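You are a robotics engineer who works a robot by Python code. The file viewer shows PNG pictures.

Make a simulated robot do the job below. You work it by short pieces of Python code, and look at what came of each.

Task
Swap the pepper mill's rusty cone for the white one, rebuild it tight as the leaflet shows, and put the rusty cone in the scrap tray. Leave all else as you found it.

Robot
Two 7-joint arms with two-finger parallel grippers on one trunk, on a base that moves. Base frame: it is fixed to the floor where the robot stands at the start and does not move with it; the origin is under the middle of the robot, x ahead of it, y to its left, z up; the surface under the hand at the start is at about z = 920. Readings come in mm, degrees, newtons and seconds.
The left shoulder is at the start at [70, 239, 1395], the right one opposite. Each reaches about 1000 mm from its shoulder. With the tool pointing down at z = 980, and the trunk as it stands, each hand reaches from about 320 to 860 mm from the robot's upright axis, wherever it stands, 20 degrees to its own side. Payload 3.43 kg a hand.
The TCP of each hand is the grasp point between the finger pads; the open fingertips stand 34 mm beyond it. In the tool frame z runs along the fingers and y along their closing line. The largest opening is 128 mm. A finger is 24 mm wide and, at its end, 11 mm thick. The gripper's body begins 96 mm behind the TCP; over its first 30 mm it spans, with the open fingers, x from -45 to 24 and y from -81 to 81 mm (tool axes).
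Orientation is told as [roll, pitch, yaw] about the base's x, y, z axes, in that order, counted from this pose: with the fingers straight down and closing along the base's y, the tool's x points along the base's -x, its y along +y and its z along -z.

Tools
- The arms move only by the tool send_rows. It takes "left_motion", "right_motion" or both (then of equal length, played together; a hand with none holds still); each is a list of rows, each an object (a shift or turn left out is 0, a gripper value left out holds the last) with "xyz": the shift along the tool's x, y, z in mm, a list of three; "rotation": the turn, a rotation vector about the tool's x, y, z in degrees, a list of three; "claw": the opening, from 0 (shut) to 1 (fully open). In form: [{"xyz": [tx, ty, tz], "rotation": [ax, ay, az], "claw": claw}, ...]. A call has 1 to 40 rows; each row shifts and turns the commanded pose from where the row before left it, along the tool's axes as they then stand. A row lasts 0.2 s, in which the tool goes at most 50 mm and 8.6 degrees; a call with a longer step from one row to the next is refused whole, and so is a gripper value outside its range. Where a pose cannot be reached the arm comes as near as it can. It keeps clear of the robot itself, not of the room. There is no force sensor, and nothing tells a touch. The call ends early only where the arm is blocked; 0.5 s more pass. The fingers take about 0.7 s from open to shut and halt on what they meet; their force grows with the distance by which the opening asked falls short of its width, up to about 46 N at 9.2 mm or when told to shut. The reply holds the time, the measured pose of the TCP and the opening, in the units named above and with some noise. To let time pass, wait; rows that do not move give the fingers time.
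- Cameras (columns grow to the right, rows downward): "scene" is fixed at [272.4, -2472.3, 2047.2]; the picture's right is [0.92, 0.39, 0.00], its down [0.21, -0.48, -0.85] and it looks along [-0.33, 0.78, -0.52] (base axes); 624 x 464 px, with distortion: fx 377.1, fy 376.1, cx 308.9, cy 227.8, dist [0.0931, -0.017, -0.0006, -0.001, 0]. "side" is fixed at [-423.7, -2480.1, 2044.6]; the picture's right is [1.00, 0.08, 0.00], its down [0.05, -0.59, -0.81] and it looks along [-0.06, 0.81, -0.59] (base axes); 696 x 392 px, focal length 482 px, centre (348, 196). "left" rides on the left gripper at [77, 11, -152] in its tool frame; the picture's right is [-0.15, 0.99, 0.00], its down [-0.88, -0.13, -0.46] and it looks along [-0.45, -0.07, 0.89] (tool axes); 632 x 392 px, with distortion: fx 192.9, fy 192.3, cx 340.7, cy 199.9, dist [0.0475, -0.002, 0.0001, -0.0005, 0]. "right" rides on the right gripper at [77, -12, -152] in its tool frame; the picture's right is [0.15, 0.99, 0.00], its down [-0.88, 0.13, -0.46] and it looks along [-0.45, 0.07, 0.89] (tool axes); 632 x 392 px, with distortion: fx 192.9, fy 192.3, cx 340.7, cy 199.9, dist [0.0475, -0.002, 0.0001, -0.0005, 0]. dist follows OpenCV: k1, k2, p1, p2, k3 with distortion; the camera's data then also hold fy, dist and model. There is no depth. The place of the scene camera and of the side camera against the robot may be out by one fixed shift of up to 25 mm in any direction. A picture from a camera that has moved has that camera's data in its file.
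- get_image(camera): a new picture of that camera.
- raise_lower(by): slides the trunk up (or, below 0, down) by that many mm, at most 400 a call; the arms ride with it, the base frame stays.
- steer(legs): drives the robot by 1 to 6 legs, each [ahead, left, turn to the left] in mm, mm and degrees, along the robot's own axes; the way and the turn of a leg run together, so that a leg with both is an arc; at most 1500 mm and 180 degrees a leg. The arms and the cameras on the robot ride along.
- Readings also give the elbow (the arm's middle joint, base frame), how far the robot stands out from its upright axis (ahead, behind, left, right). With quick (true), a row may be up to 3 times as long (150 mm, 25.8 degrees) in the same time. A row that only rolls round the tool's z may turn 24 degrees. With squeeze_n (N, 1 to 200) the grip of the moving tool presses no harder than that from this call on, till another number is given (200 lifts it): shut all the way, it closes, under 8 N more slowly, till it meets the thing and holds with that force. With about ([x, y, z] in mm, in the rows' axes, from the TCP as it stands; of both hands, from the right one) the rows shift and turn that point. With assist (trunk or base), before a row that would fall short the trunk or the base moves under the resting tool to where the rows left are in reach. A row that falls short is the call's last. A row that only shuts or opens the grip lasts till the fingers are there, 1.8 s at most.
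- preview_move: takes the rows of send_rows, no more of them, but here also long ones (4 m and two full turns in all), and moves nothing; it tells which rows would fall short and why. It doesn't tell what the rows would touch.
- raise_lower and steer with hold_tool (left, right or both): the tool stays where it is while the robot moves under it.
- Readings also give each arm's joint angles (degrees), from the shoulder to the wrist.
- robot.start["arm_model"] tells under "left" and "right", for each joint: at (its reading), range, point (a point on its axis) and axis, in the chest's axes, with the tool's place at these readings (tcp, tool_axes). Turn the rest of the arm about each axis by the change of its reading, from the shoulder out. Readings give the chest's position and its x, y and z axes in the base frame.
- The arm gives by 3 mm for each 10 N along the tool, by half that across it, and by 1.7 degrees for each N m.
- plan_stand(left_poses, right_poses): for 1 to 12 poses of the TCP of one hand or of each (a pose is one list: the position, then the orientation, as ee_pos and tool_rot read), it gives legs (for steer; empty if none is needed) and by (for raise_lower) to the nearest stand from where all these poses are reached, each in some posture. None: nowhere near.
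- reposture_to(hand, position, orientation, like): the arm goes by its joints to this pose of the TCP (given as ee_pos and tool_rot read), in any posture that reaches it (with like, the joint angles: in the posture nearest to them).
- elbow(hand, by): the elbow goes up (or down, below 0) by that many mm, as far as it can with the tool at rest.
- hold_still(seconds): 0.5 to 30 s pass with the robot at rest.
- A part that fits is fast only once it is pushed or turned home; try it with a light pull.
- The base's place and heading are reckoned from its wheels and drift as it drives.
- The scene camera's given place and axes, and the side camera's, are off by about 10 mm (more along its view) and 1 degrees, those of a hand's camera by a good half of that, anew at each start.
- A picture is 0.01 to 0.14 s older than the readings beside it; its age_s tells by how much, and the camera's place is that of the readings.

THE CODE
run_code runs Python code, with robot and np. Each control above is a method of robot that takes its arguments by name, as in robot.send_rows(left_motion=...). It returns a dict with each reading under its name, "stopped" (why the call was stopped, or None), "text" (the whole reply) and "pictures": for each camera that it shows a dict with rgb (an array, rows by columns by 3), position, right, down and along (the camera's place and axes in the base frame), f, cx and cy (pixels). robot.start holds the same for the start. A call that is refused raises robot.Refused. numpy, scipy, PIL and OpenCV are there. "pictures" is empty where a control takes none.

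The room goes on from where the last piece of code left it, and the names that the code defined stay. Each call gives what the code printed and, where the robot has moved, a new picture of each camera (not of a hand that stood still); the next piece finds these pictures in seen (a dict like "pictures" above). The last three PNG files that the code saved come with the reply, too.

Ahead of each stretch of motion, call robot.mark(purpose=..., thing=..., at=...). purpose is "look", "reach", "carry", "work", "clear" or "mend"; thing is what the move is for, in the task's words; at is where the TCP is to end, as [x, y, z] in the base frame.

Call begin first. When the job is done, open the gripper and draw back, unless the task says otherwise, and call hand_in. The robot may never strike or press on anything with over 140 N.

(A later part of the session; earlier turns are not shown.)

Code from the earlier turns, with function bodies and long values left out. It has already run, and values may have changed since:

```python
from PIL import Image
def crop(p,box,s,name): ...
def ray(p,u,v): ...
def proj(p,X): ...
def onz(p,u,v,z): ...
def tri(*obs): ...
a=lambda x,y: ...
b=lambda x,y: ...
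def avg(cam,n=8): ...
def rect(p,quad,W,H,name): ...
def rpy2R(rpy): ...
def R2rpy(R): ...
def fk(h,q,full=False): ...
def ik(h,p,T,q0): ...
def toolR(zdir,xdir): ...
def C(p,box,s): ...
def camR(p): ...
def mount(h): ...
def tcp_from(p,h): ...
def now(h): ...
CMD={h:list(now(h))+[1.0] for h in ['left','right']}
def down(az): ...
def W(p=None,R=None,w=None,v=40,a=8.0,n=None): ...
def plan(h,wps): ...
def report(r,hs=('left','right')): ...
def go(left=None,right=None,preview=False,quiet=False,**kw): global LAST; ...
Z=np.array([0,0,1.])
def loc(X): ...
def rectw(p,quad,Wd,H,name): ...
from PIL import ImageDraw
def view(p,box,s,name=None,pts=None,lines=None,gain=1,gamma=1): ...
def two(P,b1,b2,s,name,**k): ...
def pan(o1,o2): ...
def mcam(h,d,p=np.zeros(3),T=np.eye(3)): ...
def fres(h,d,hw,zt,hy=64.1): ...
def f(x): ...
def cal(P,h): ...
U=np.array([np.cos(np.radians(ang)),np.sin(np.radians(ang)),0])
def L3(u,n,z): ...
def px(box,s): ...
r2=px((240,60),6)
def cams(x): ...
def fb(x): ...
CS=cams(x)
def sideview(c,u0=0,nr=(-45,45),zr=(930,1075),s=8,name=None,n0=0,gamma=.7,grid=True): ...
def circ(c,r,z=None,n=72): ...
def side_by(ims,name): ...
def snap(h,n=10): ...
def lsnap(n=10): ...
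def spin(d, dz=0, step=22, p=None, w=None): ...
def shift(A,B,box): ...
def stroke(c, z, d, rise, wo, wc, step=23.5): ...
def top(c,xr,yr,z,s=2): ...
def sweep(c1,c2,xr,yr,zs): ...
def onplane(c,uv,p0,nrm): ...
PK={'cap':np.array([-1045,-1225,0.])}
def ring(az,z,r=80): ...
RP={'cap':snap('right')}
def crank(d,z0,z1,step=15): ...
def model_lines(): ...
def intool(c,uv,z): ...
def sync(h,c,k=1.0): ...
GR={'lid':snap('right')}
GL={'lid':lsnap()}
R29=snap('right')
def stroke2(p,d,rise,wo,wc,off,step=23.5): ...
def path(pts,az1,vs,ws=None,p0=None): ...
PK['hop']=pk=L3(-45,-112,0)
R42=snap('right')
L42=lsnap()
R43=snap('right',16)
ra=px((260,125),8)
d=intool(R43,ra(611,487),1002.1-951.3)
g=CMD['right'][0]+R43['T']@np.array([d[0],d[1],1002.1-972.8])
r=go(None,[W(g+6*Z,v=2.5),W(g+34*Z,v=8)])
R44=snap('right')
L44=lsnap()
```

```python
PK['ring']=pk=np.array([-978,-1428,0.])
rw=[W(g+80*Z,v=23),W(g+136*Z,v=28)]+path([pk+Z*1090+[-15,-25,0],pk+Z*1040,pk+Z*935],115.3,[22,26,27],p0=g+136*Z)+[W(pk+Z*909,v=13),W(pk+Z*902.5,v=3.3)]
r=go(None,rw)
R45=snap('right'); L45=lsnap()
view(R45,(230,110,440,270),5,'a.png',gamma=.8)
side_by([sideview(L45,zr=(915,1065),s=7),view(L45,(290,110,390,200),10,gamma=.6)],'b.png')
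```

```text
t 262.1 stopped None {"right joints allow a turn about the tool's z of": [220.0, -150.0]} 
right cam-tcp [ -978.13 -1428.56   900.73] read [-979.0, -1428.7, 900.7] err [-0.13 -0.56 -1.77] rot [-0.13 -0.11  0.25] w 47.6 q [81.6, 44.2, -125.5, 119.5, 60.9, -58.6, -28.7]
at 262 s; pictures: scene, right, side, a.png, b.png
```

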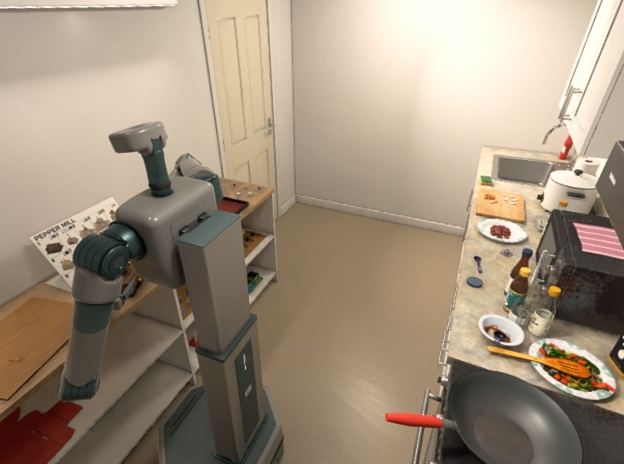

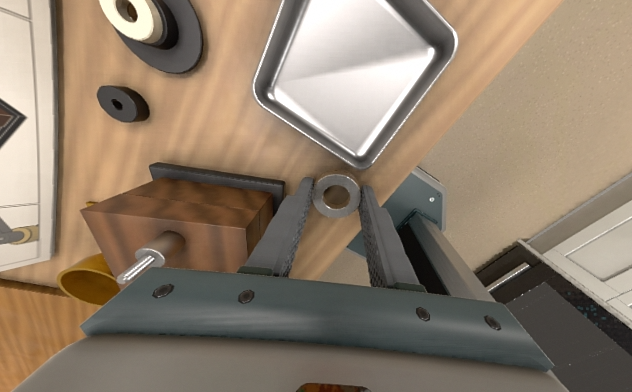

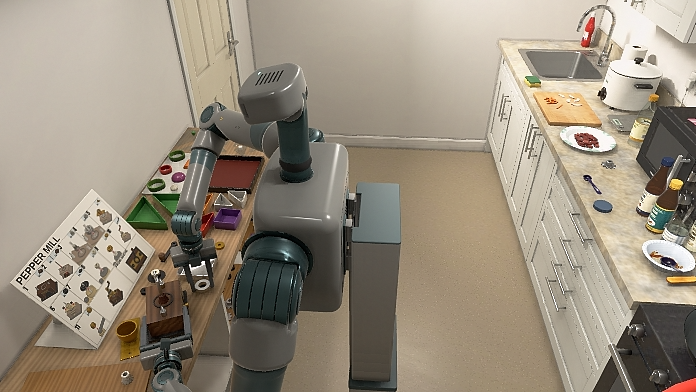

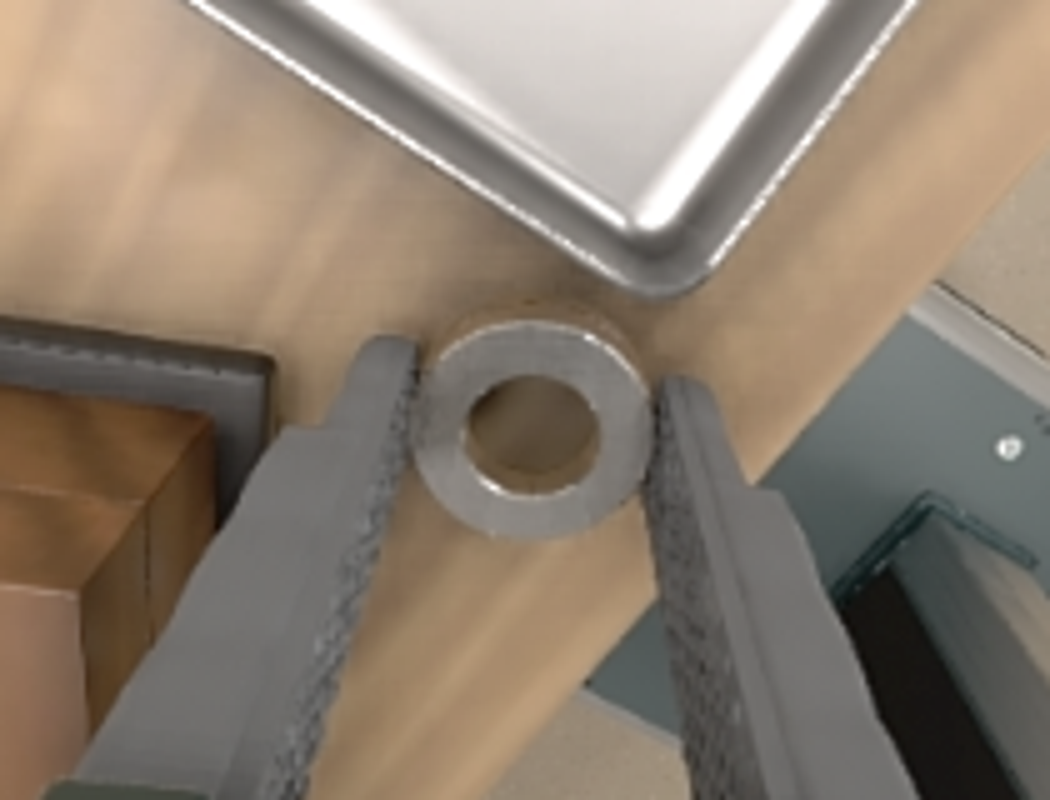

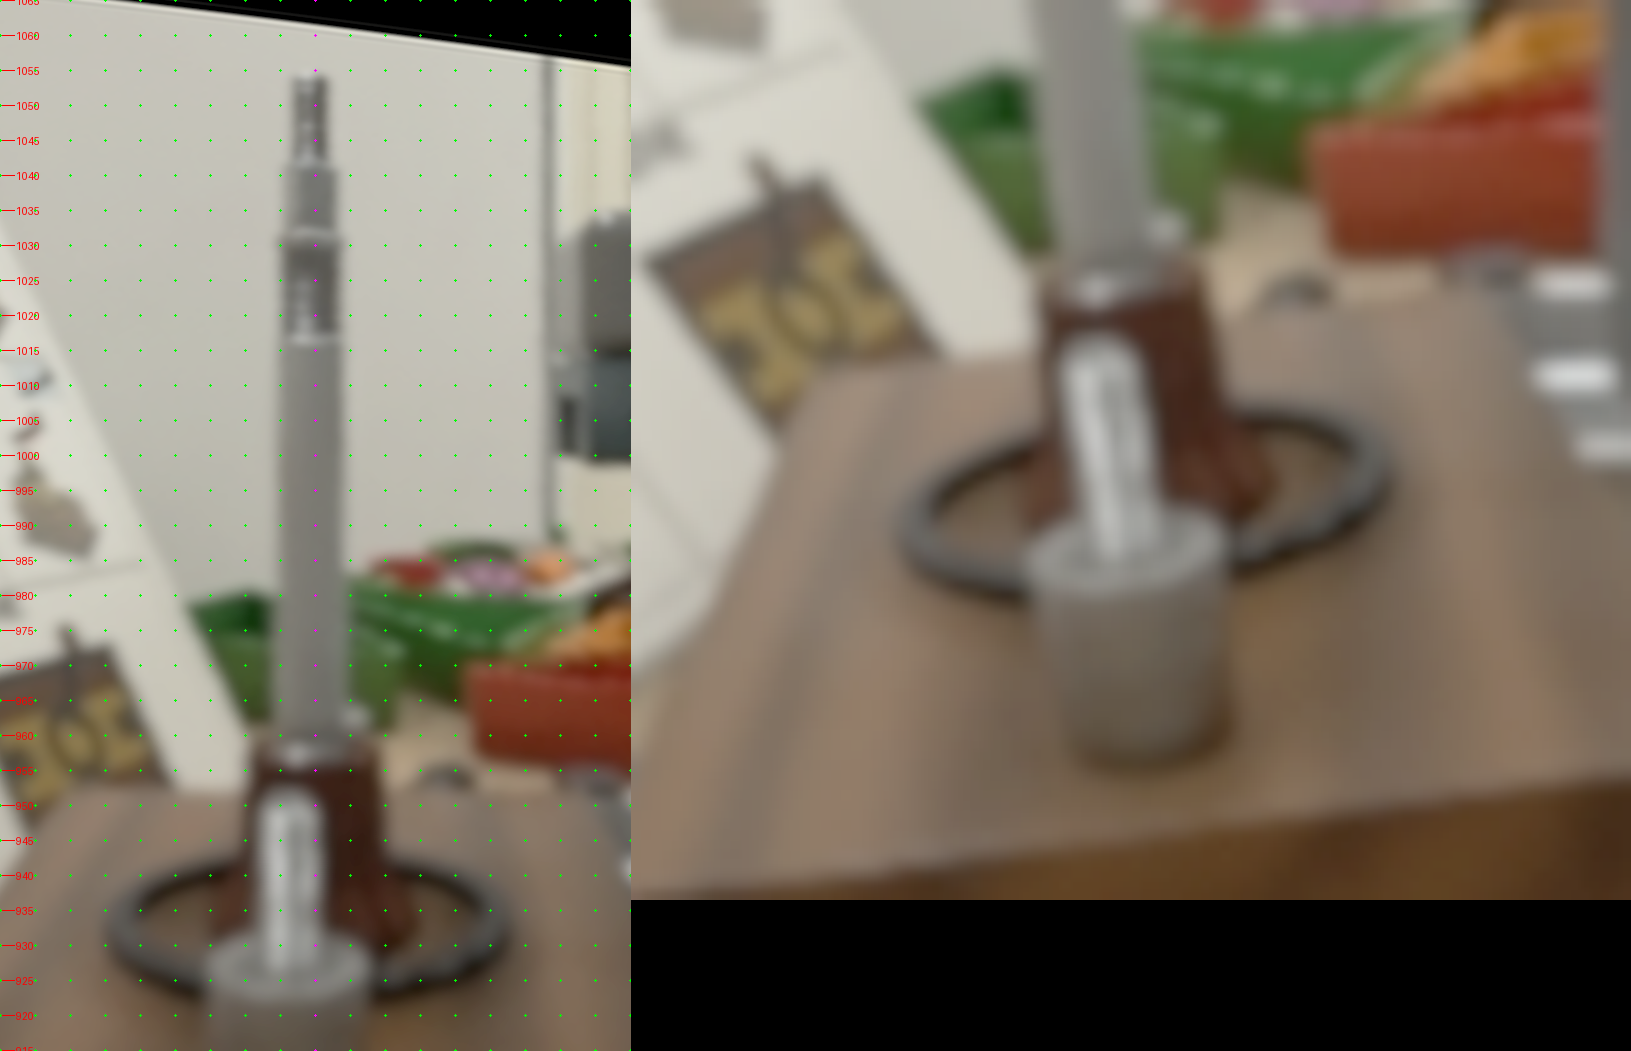

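```python
robot.mark(purpose="clear",thing="grinding ring",at=(pk+Z*955).round().tolist())
r=go(None,[W(w=60),W(pk+Z*958,v=28)],quiet=True)
RP['ring']=snap('right')
M=L3(-3.2,0.8,0)
robot.mark(purpose="reach",thing="rusty cone",at=L3(0,0,1010).round().tolist())
r=go(None,[W(L3(62,70,1025),w=50,v=40),W(L3(48,4,1025),w=40,v=34),W(L3(0,0,1012),v=17)])
R46=snap('right',16); L46=lsnap()
side_by([view(R46,(280,120,400,270),8,gamma=.7,lines=[circ(M,9.3,960),circ(M,28.5,936)]),sideview(L46,zr=(915,1065),s=8)],'a.png')
```

```text
t 265.7 stopped None {"right joints allow a turn about the tool's z of": [200.0, -140.0]} 
right cam-tcp [-1042.56 -1551.28  1010.62] read [-1044.6, -1553.4, 1011.0] err [ 2.59 -0.48 -1.38] rot [-0.17 -0.16  0.09] w 39.5 q [92.0, 29.3, -117.2, 114.2, 80.3, -65.4, -27.6]
at 266 s; pictures: scene, right, side, a.png
```

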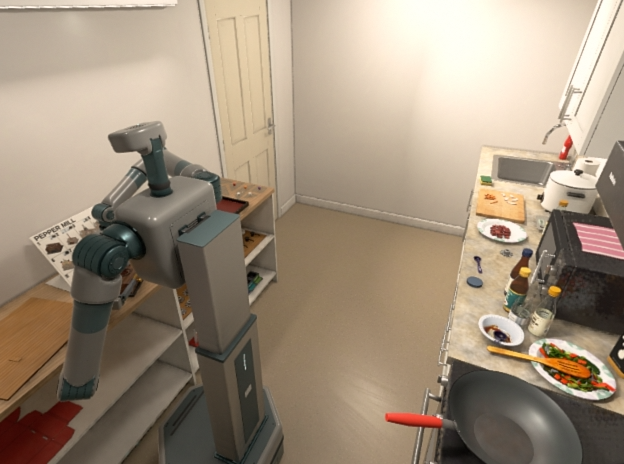

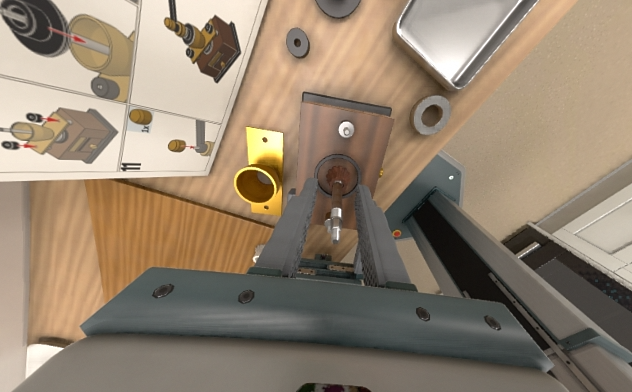

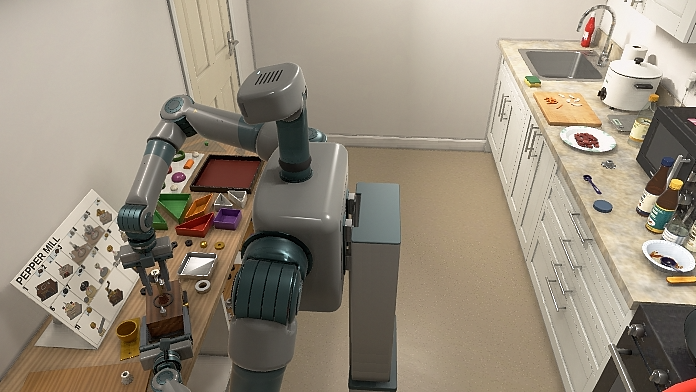

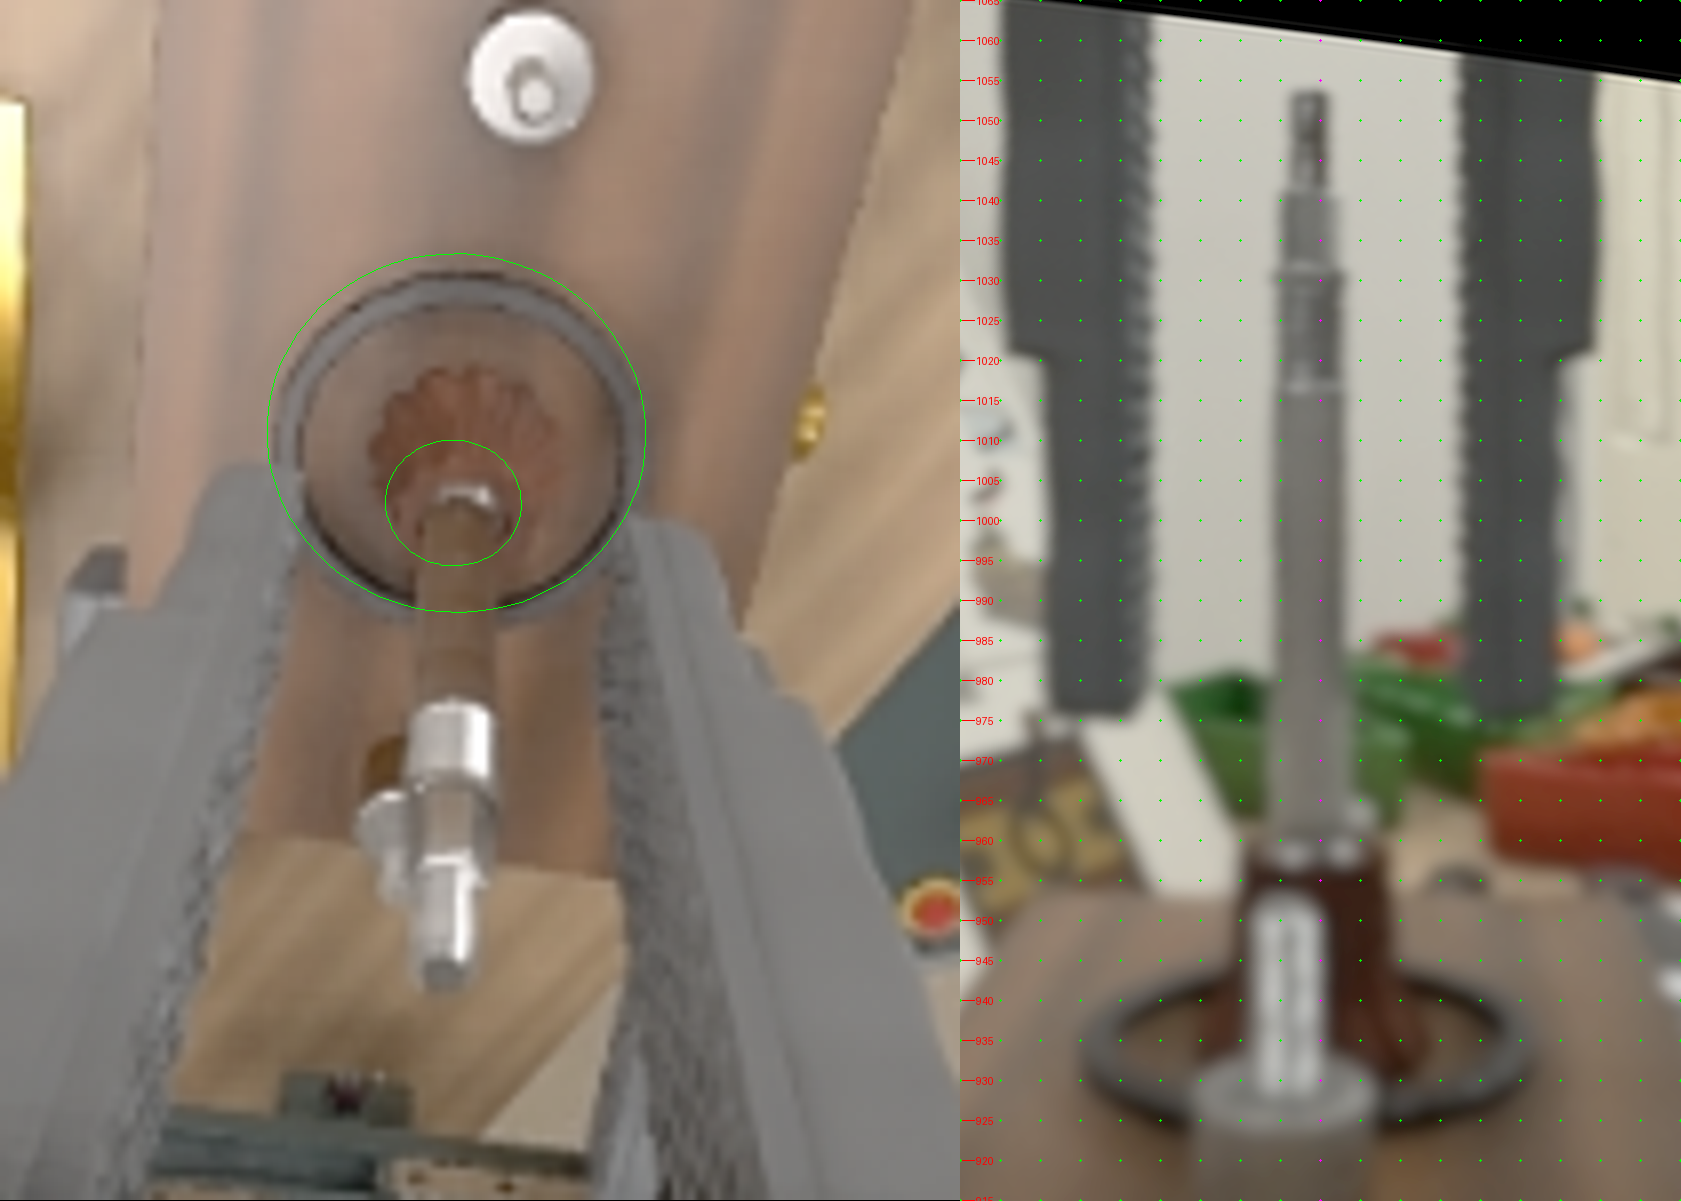

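```python
ra=px((280,120),8)
d=intool(R46,ra(462,520),52.3); print(d,intool(R46,ra(442,968),1010.8-1054),intool(R46,ra(462,455),1010.8-934.5),intool(R46,ra(533,97),1010.8-966))
g=CMD['right'][0]+R46['T']@np.array([d[0]*.7,d[1]*.7,1010.8-980]); print(loc(g)); gC=g
robot.mark(purpose="reach",thing="rusty cone",at=g.round().tolist())
r=go(None,[W(g+12*Z,w=32,v=10),W(g,w=28,v=5),W(w=5),W(n=1)],quiet=True); print(r['right_gripper_width'])
GR['cone']=snap('right'); GL['cone']=lsnap()
robot.mark(purpose="carry",thing="rusty cone",at=[-1030,-1330,912])
r=go(None,[W(g+8*Z,v=2.7),W(g+20*Z,v=5)])
R47=snap('right'); L47=lsnap()
side_by([view(R47,(290,140,390,280),7,gamma=.7),sideview(GL['cone'],nr=(-35,35),zr=(915,1065),s=7),sideview(L47,nr=(-35,35),zr=(915,1065),s=7)],'a.png')
```

```text
[-0.49  0.73 52.3 ] [ -1.32   0.63 -43.2 ] [ 0.13  0.27 76.3 ] [56.94  1.05 44.8 ]
[ -0.46   0.55 981.2 ]
19.9
t 269.6 stopped None {"right joints allow a turn about the tool's z of": [200.0, -140.0]} 
right cam-tcp [-1042.95 -1552.32   998.95] read [-1043.8, -1549.8, 999.6] err [ 1.51 -1.34 -2.25] rot [-0.09 -0.33  0.17] w 19.9 q [90.5, 29.2, -117.1, 113.7, 79.0, -65.2, -27.5]
at 270 s; pictures: scene, right, side, a.png
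```

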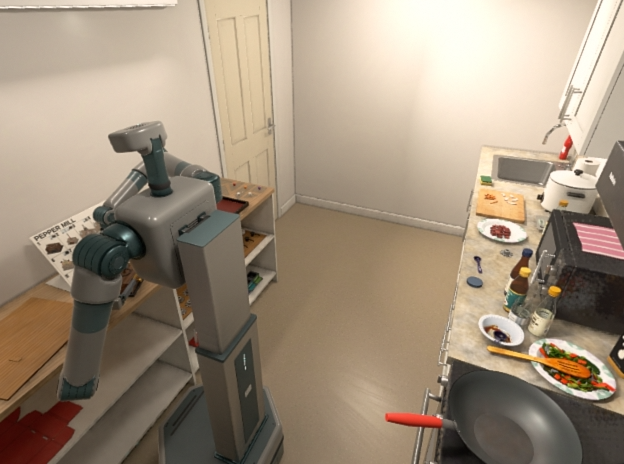

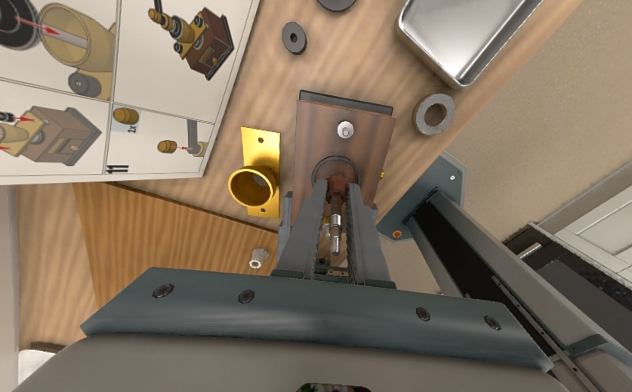

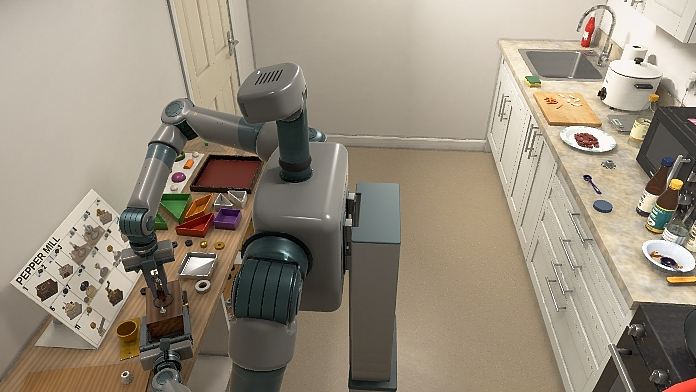

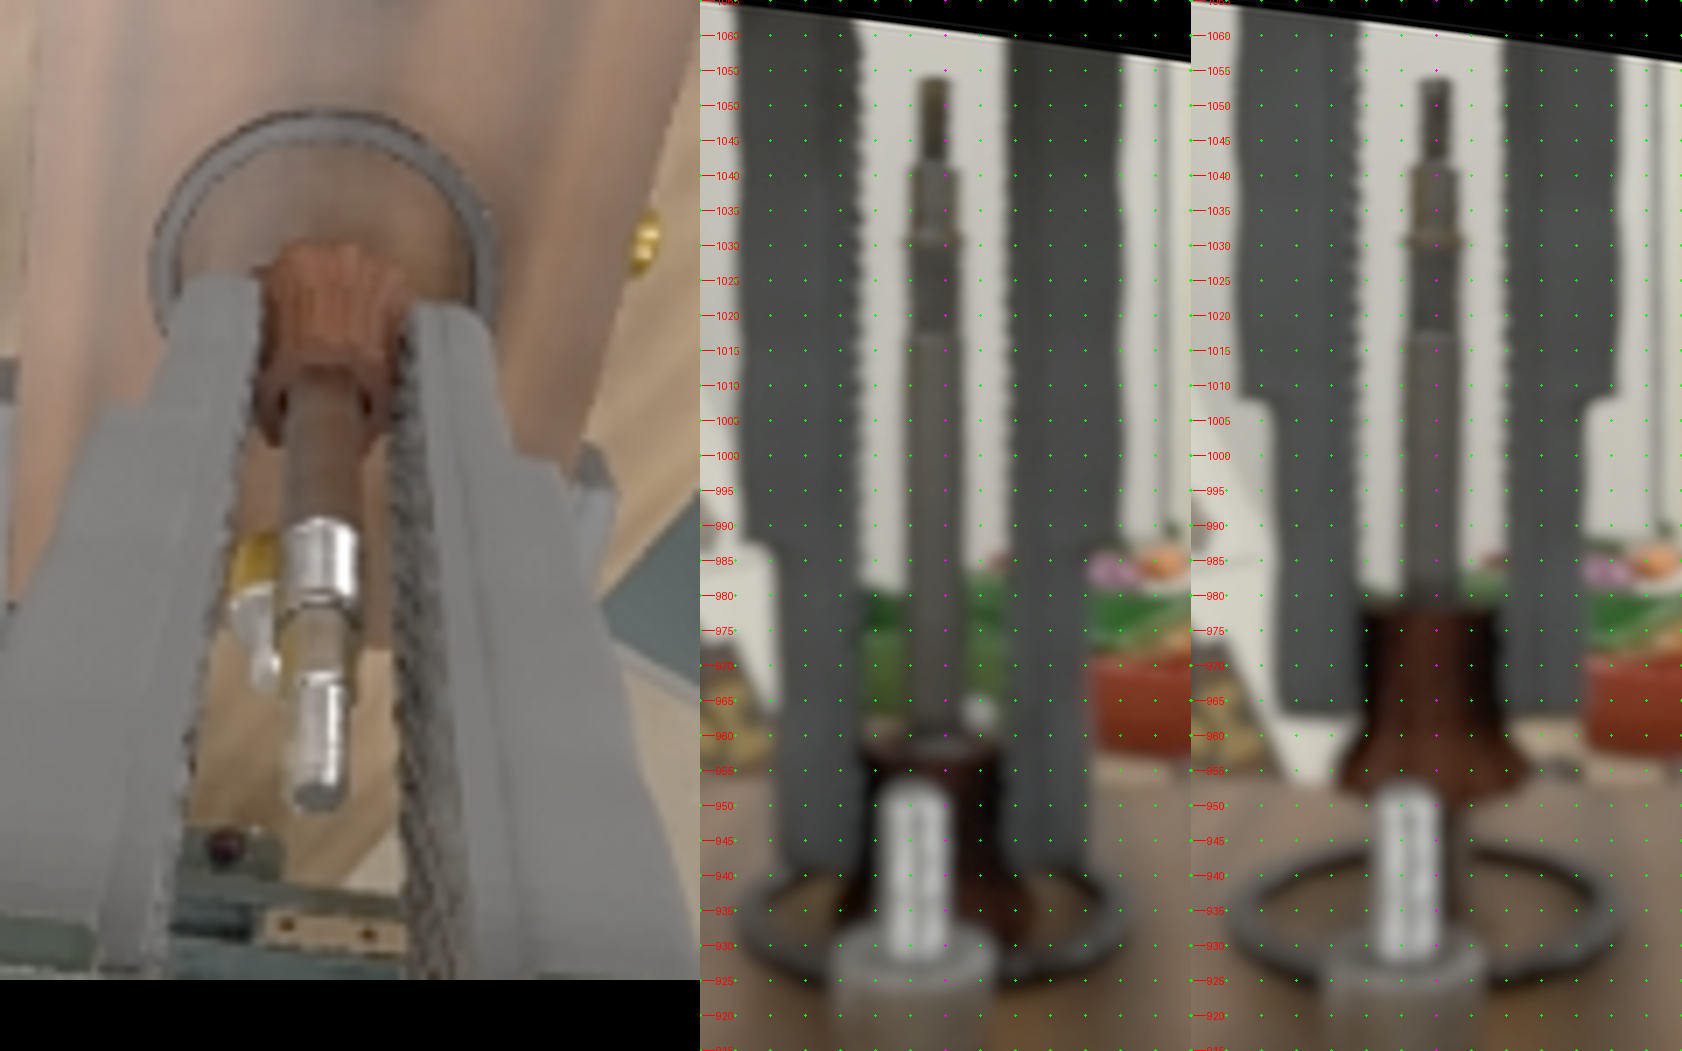

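```python
r=go(None,[W(g+70*Z,v=10),W(g+140*Z,v=14)])
R48=snap('right',16); L48=lsnap()
side_by([view(R48,(290,120,390,230),9,gamma=.7),sideview(L48,nr=(-35,35),zr=(915,1065),s=7)],'a.png')
```

```text
t 272.3 stopped None {"right joints allow a turn about the tool's z of": [200.0, -140.0]} 
right cam-tcp [-1044.37 -1551.21  1119.46] read [-1042.4, -1550.9, 1119.2] err [ 0.08 -0.23 -1.75] rot [-0.26 -0.21  0.23] w 19.9 q [102.0, 31.5, -111.9, 118.6, 91.8, -71.3, -29.4]
at 272 s; pictures: scene, right, side, a.png
```

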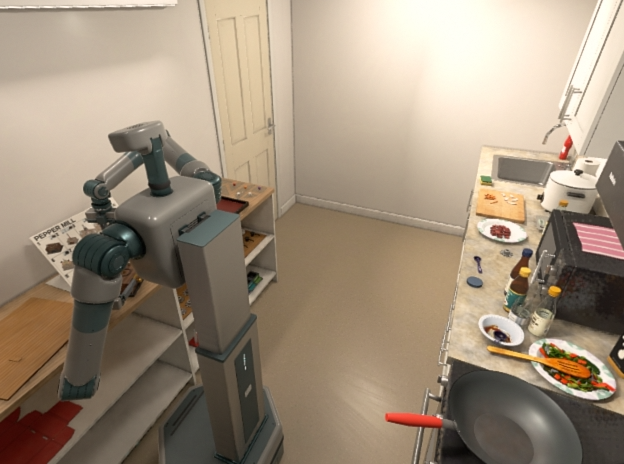

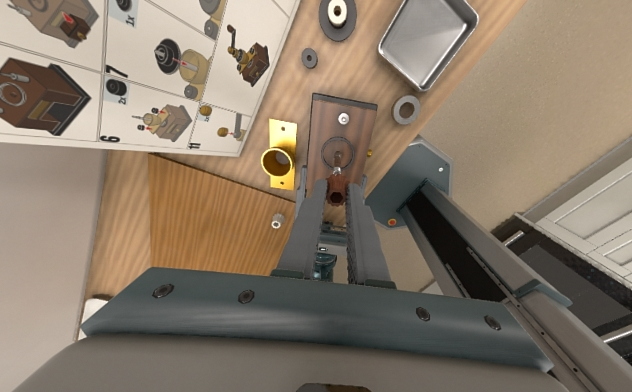

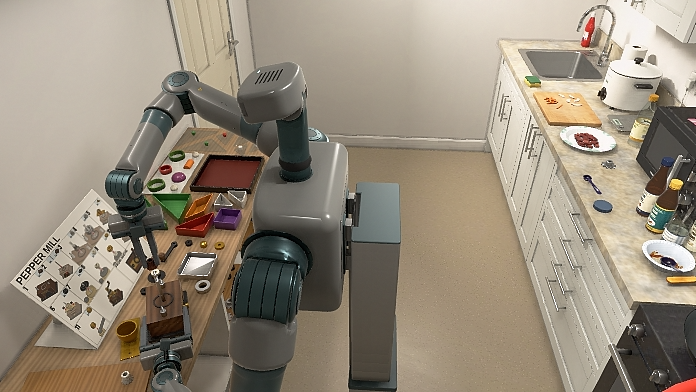

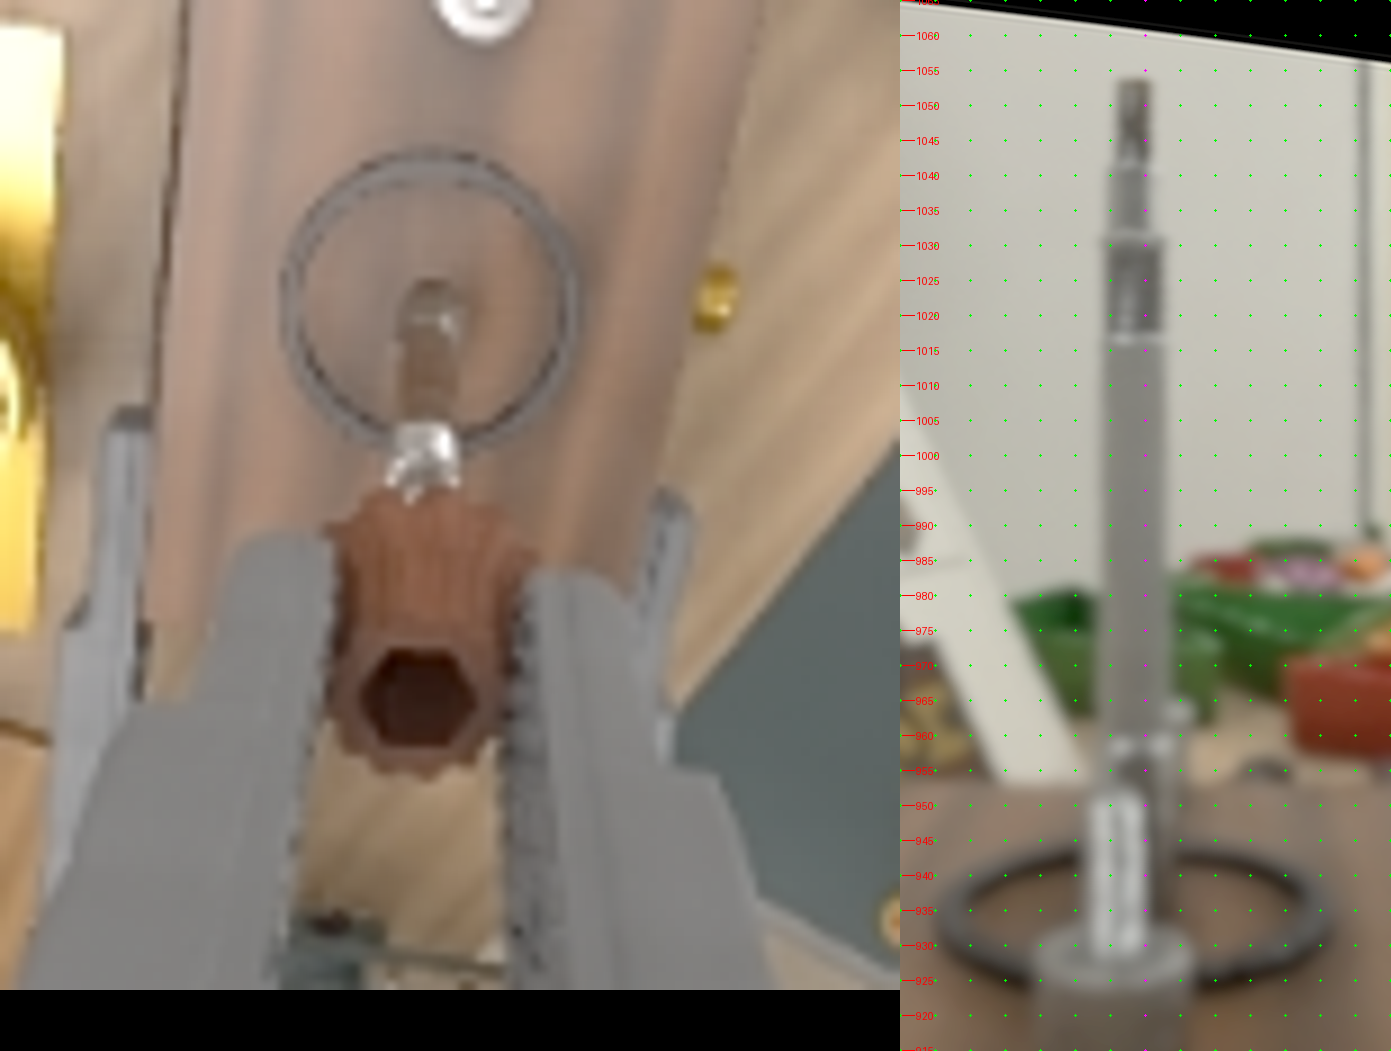

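```python
from scipy.ndimage import map_coordinates, gaussian_filter
def hexfit(c,ctr,R=6.5,name=None,bright=False):
    # rectify the level plane through ctr, fit a dark hexagon: centre, vertex azimuth, circumradius
    s=10; h=13; o=rectw(c,[ctr+[-h,h,0],ctr+[h,h,0],ctr+[h,-h,0],ctr+[-h,-h,0]],2*h*s+1,2*h*s+1,None); g=o.astype(float).mean(2)
    def poly(x,dr=0,t=np.linspace(.12,.88,7)):
        a=np.radians(x[2]+60*np.arange(7)); V=np.stack([np.cos(a),np.sin(a)],1)*(x[3]+dr)+x[:2]
        return np.concatenate([V[i]+t[:,None]*(V[i+1]-V[i]) for i in range(6)])
    smp=lambda P:map_coordinates(g,[(h-P[:,1])*s,(P[:,0]+h)*s],order=1)
    from scipy.optimize import minimize
    tt=np.linspace(0,1,10,endpoint=False)
    cost=lambda x:-(1 if not bright else -1)*np.mean(smp(poly(x,.7,tt))-smp(poly(x,-.7,tt)))
    best=min([minimize(cost,[0,0,a,R],method='Nelder-Mead',options=dict(initial_simplex=np.array([0,0,a,R])+np.r_[np.zeros((1,4)),np.diag([.7,.7,7,.5])])) for a in (0,15,30,45)],key=lambda b:b.fun)
    x=best.x; im=Image.fromarray(o).resize((2*o.shape[1],2*o.shape[0]),Image.BICUBIC); P=poly(x,0,np.array([0.])); P=np.r_[P,P[:1]]
    ImageDraw.Draw(im).line([((p[0]+h)*s*2,(h-p[1])*s*2) for p in P],fill=(0,255,0))
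    return ctr+[x[0],x[1],0],x[2]%60,x[3],im
ra=px((290,120),9); zt=R48['tcp'][2]-20.3
c0,HEX,rr,im1=hexfit(R48,onz(R48,*ra(419,698),zt)); print('rusty',R48['T'].T@(c0-R48['tcp']),HEX,rr)
WC,e=tri((R42,*px((150,135),12)(289,399)),(RP['hop'],*px((170,110),10)(356,443)),(R29,451.5,54),(R47,255,264.5)); print(WC,e)
ims=[im1]
for c,uv in ((R42,px((150,135),12)(289,399)),(RP['hop'],px((170,110),10)(356,443))):
    c0,a,rr,im=hexfit(c,onz(c,*uv,WC[2])); print(c0,a,rr); ims.append(im)
side_by(ims,'b.png')
pk=np.array([-1030,-1330,0.])
r=go(None,path([[-1040,-1440,1105],pk+Z*1020+[0,-15,0],pk+Z*945],130,[36,44,38])+[W(pk+Z*918,v=14),W(pk+Z*911.5,v=3.3)])
R49=snap('right'); view(R49,(230,110,440,270),5,'a.png',gamma=.8);
```

```text
rusty [-0.44 -0.08 20.3 ] 29.84242233616975 6.672986799222541
[-1067.26 -1773.71   896.97] [1.5, 0.7, 1.8, 2.0]
[-1068.73 -1772.47   896.97] 11.475383277823298 6.52591751360686
[-1066.31 -1773.98   896.97] 11.981600064248788 6.583947633453807
t 275.9 stopped None {"right joints allow a turn about the tool's z of": [240.0, -110.0]} 
right cam-tcp [-1028.63 -1330.99   909.35] read [-1030.6, -1329.6, 909.0] err [ 1.37 -0.99 -2.15] rot [-0.09 -0.17  0.03] w 19.9 q [82.4, 54.7, -121.6, 110.3, 70.2, -56.8, -66.0]
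at 276 s; pictures: scene, right, side, b.png, a.png
```

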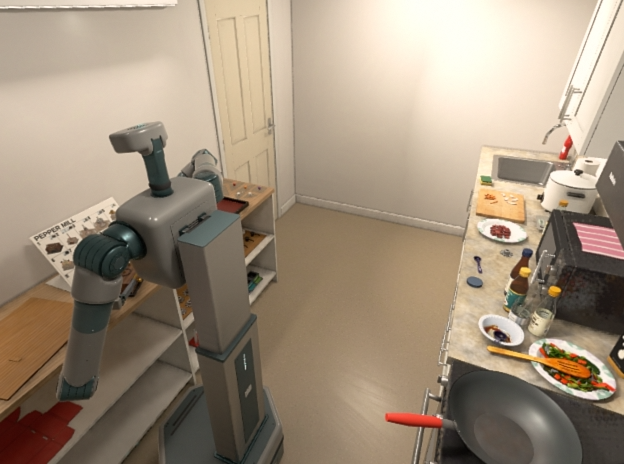

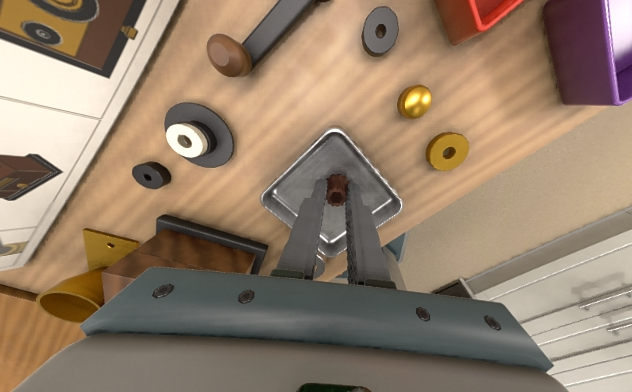

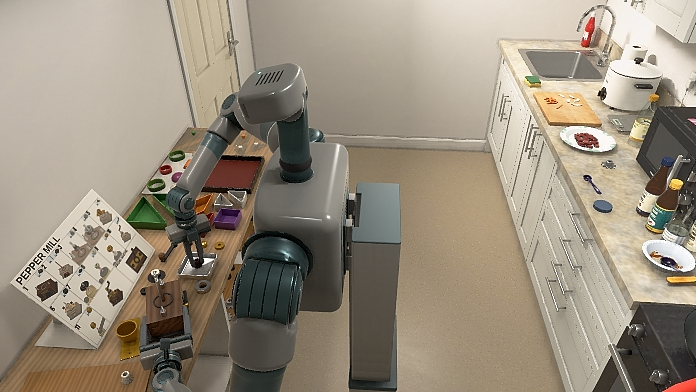

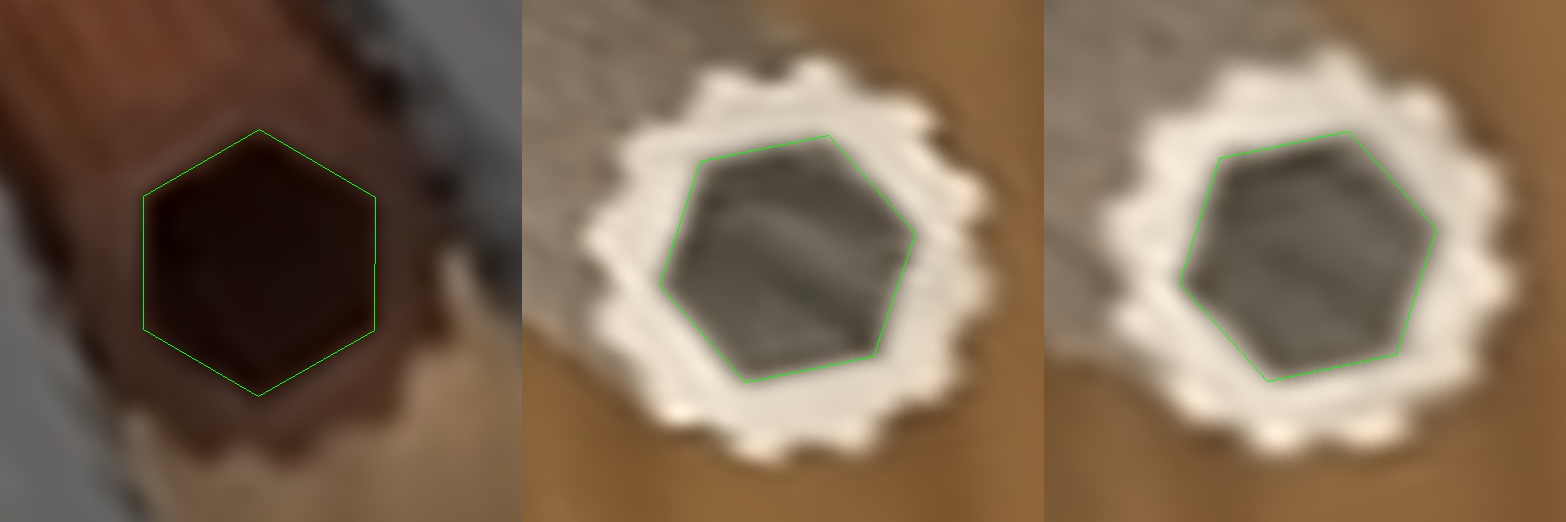

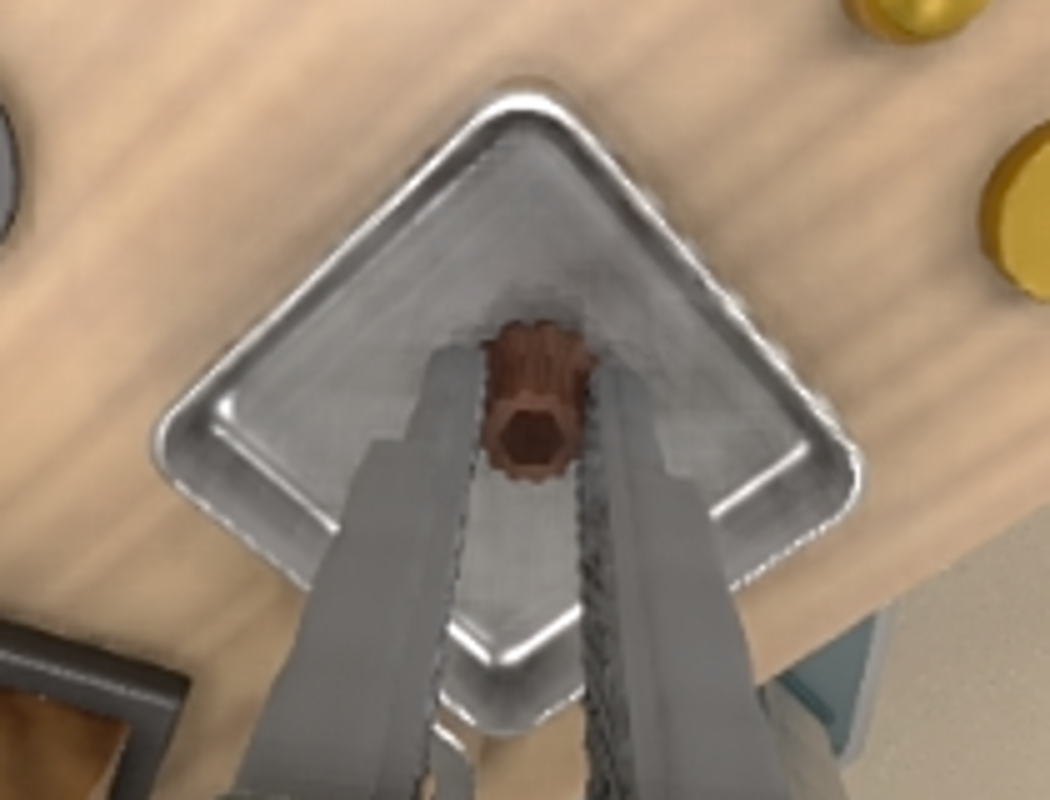

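```python
robot.mark(purpose="clear",thing="rusty cone",at=(pk+Z*965).round().tolist())
r=go(None,[W(w=38),W(pk+Z*965,v=27)],quiet=True)
RP['rusty']=snap('right')
wc=np.array([-1067.4,-1773.4,0])
robot.mark(purpose="reach",thing="white cone",at=(wc+Z*955).round().tolist())
rw=path([[-1100,-1420,1040],[-1135,-1560,1045],[-1105,-1720,1020],wc+Z*980],217.2,[45,48,45,28])+[W(wc+Z*952,v=14)]
go(None,rw,preview=True)
r=go(None,rw)
R50=snap('right',16)
side_by([view(R50,(280,120,400,240),8,gamma=.8,pts=[wc+Z*894]),view(RP['rusty'],(280,110,400,230),6)],'a.png')
```

```text
17 every row is in reach
t 282.1 stopped None {"right joints allow a turn about the tool's z of": [330.0, -40.0]} 
right cam-tcp [-1065.94 -1776.06   950.75] read [-1066.5, -1774.2, 952.4] err [ 1.46 -2.66 -1.25] rot [-0.09  0.17  0.07] w 38.2 q [82.6, -0.6, -113.5, 85.2, 83.7, -66.2, -127.4]
at 282 s; pictures: scene, right, side, a.png
```

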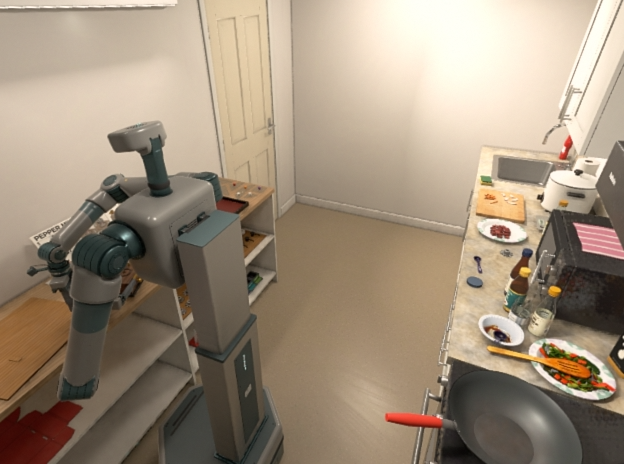

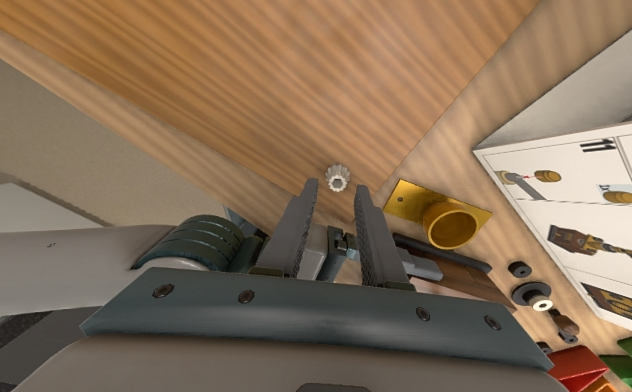

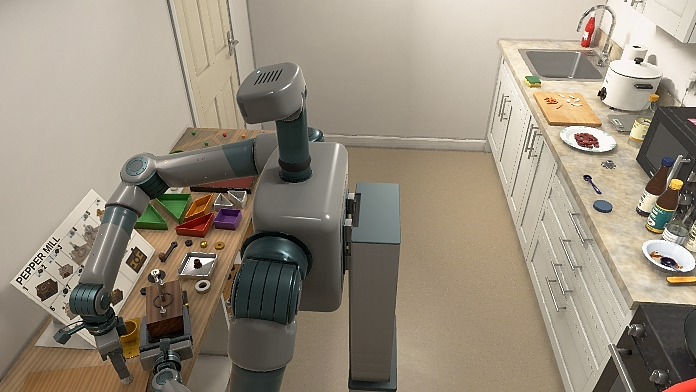

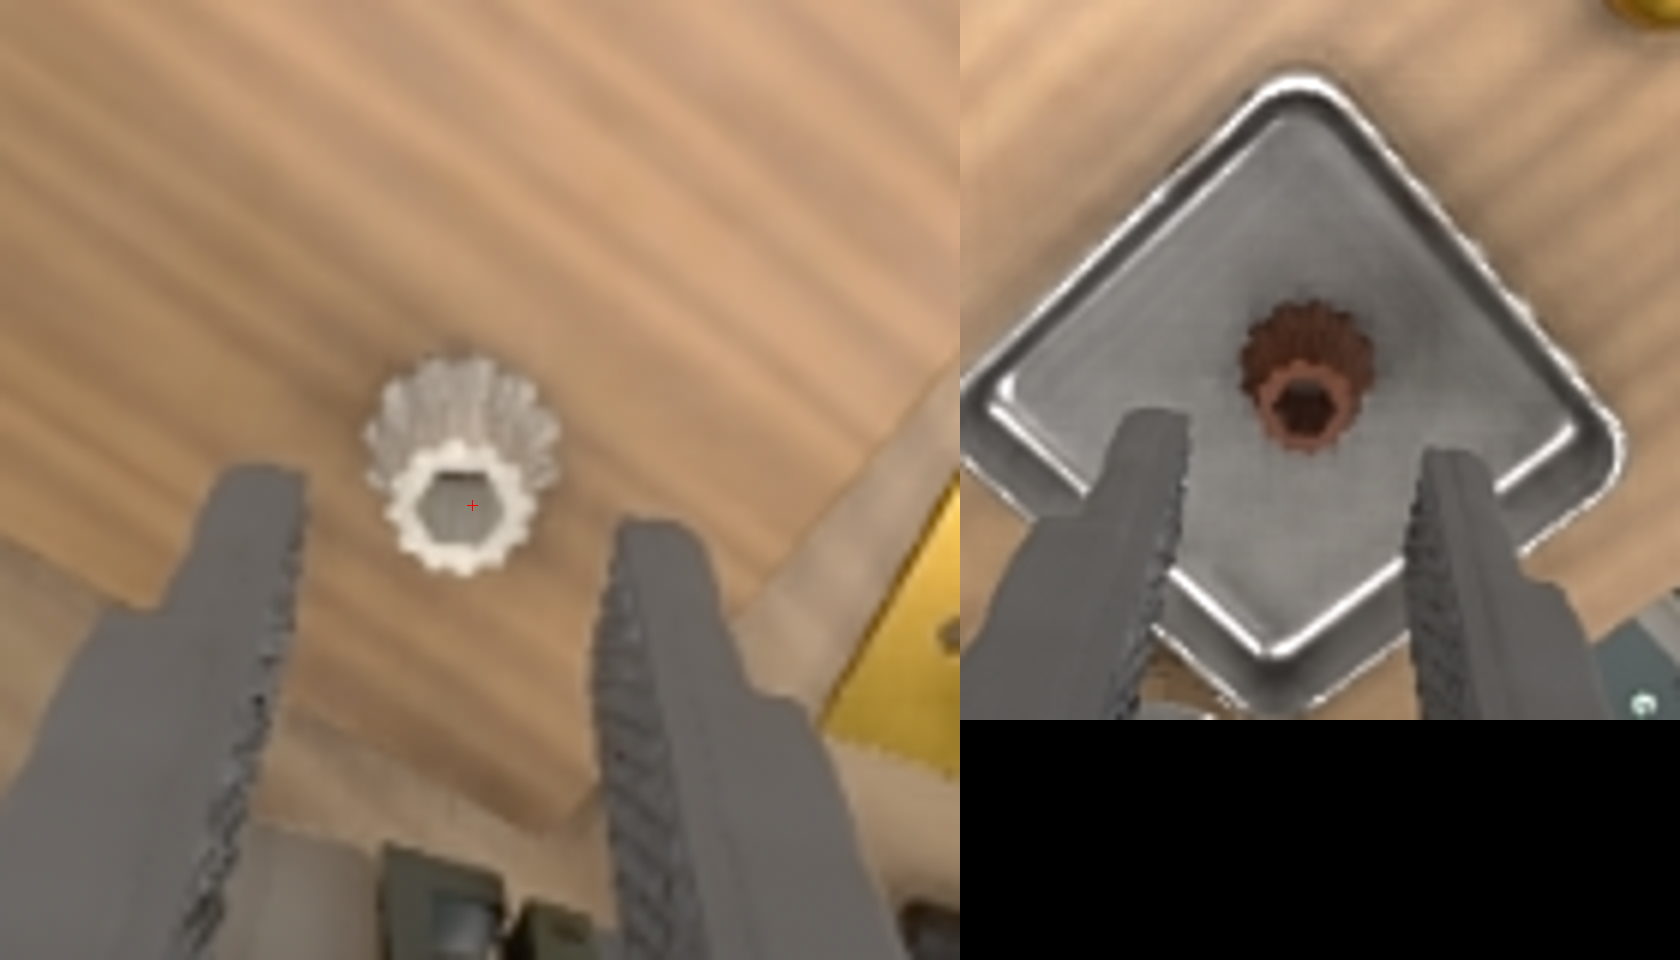

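```python
ra=px((280,120),8)
obs=[(R50,*ra(459,508)),(R42,*px((150,135),12)(289,399)),(RP['hop'],*px((170,110),10)(356,443)),(R29,451.5,54),(R47,255,264.5),(R43,156,25.5),(R44,160.5,24.5)]
print(tri(*obs)); 
for z in (890,894,898):
    c0,a,rr,im=hexfit(R50,onz(R50,*ra(459,508),z)); print(z,R50['T'].T@(c0-R50['tcp']),a,rr)
print(R50['tcp'])
# the rusty cone at a like distance, as a scale
for z in (886,890,894):
    c0,a,rr,im2=hexfit(RP['rusty'],onz(RP['rusty'],*px((280,110),6)(345,408),z)); print('rusty',z,RP['rusty']['T'].T@(c0-RP['rusty']['tcp']),a,rr)
side_by([im,im2],'a.png')
bc=[(CS['R2'],*r2(1078,507)),(R42,*px((230,120),6)(66,580)),(R43,229,98),(CS['L2'],309,254.5)]; print(tri(*bc))
```

```text
(array([-1066.71, -1774.13,   895.93]), [0.9, 1.3, 0.8, 2.6, 1.5, 1.0, 0.9])
890 [-2.64  0.58 61.57] 11.909085870945285 6.734263393556616
894 [-1.    0.42 57.57] 12.529330890334478 6.617435251928297
898 [ 0.63  0.27 53.58] 12.519251510226262 6.492404024907861
[-1066.22 -1775.13   951.58]
rusty 886 [-2.1   0.17 77.79] 46.13832112650603 6.757738687440288
rusty 890 [-0.59  0.04 73.78] 46.1744832977785 6.628375905867134
rusty 894 [ 0.98 -0.11 69.77] 46.735488173860944 6.533561757404517
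(array([-1028.63, -1710.39,   863.81]), [3.6, 3.8, 8.2, 2.0])
at 282 s; pictures: a.png
```

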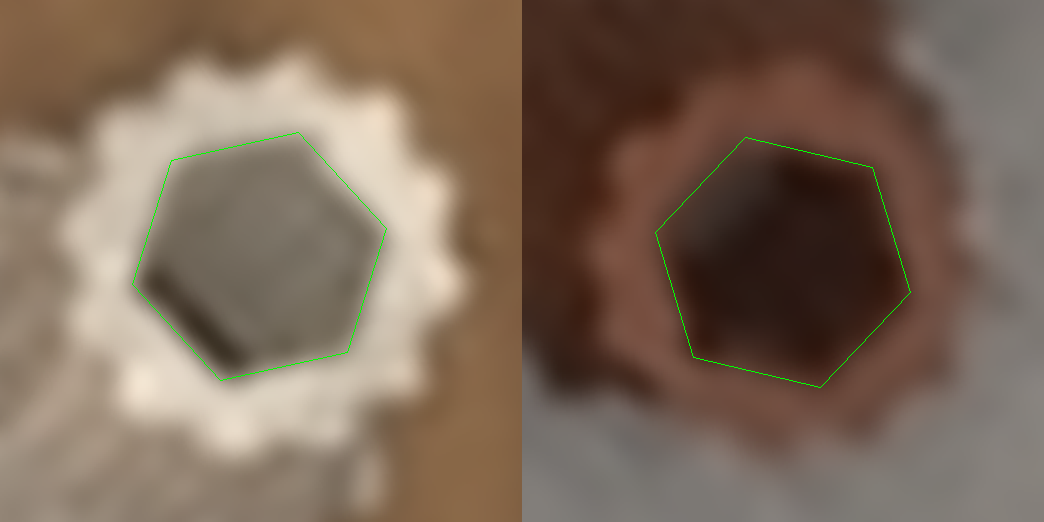

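```python
g=CMD['right'][0]+R50['T']@np.array([-.8,.4,36.4])
r=go(None,[W(g+14*Z,w=32,v=12),W(g,w=27,v=5),W(w=5),W(n=1)],quiet=True); print(r['right_gripper_width'])
robot.mark(purpose="carry",thing="white cone",at=(gC+Z*128).round().tolist())
tgt=gC+Z*128   # cone's foot about 6 mm over the tip
rw=[W(g+30*Z,v=12)]+path([g+Z*110+[-15,15,0],L3(-100,-75,1115),tgt+Z*14-U*10],115.3,[27,30,22],p0=g+30*Z)+[W(tgt,v=7)]
r=go(None,rw)
R51=snap('right',16); L51=lsnap(16)
zt=R51['tcp'][2]-20.5; c0,a,rr,im=hexfit(R51,onz(R51,336,197,zt)); print(R51['T'].T@(c0-R51['tcp']),a,rr)
side_by([view(R51,(290,120,390,230),8,gamma=.8),sideview(L51,nr=(-35,35),zr=(1000,1070),s=8),im],'a.png')
```

```text
19.8
t 289.3 stopped None {"right joints allow a turn about the tool's z of": [200.0, -140.0]} 
right cam-tcp [-1044.07 -1550.35  1108.14] read [-1043.6, -1551.0, 1108.8] err [ 0.39  0.64 -1.06] rot [ 0.15 -0.01  0.09] w 19.8 q [100.1, 31.6, -111.0, 118.4, 90.1, -72.3, -29.0]
[ 0.5  -0.15 20.5 ] 29.086847760389794 6.624840531675506
at 289 s; pictures: scene, right, side, a.png
```

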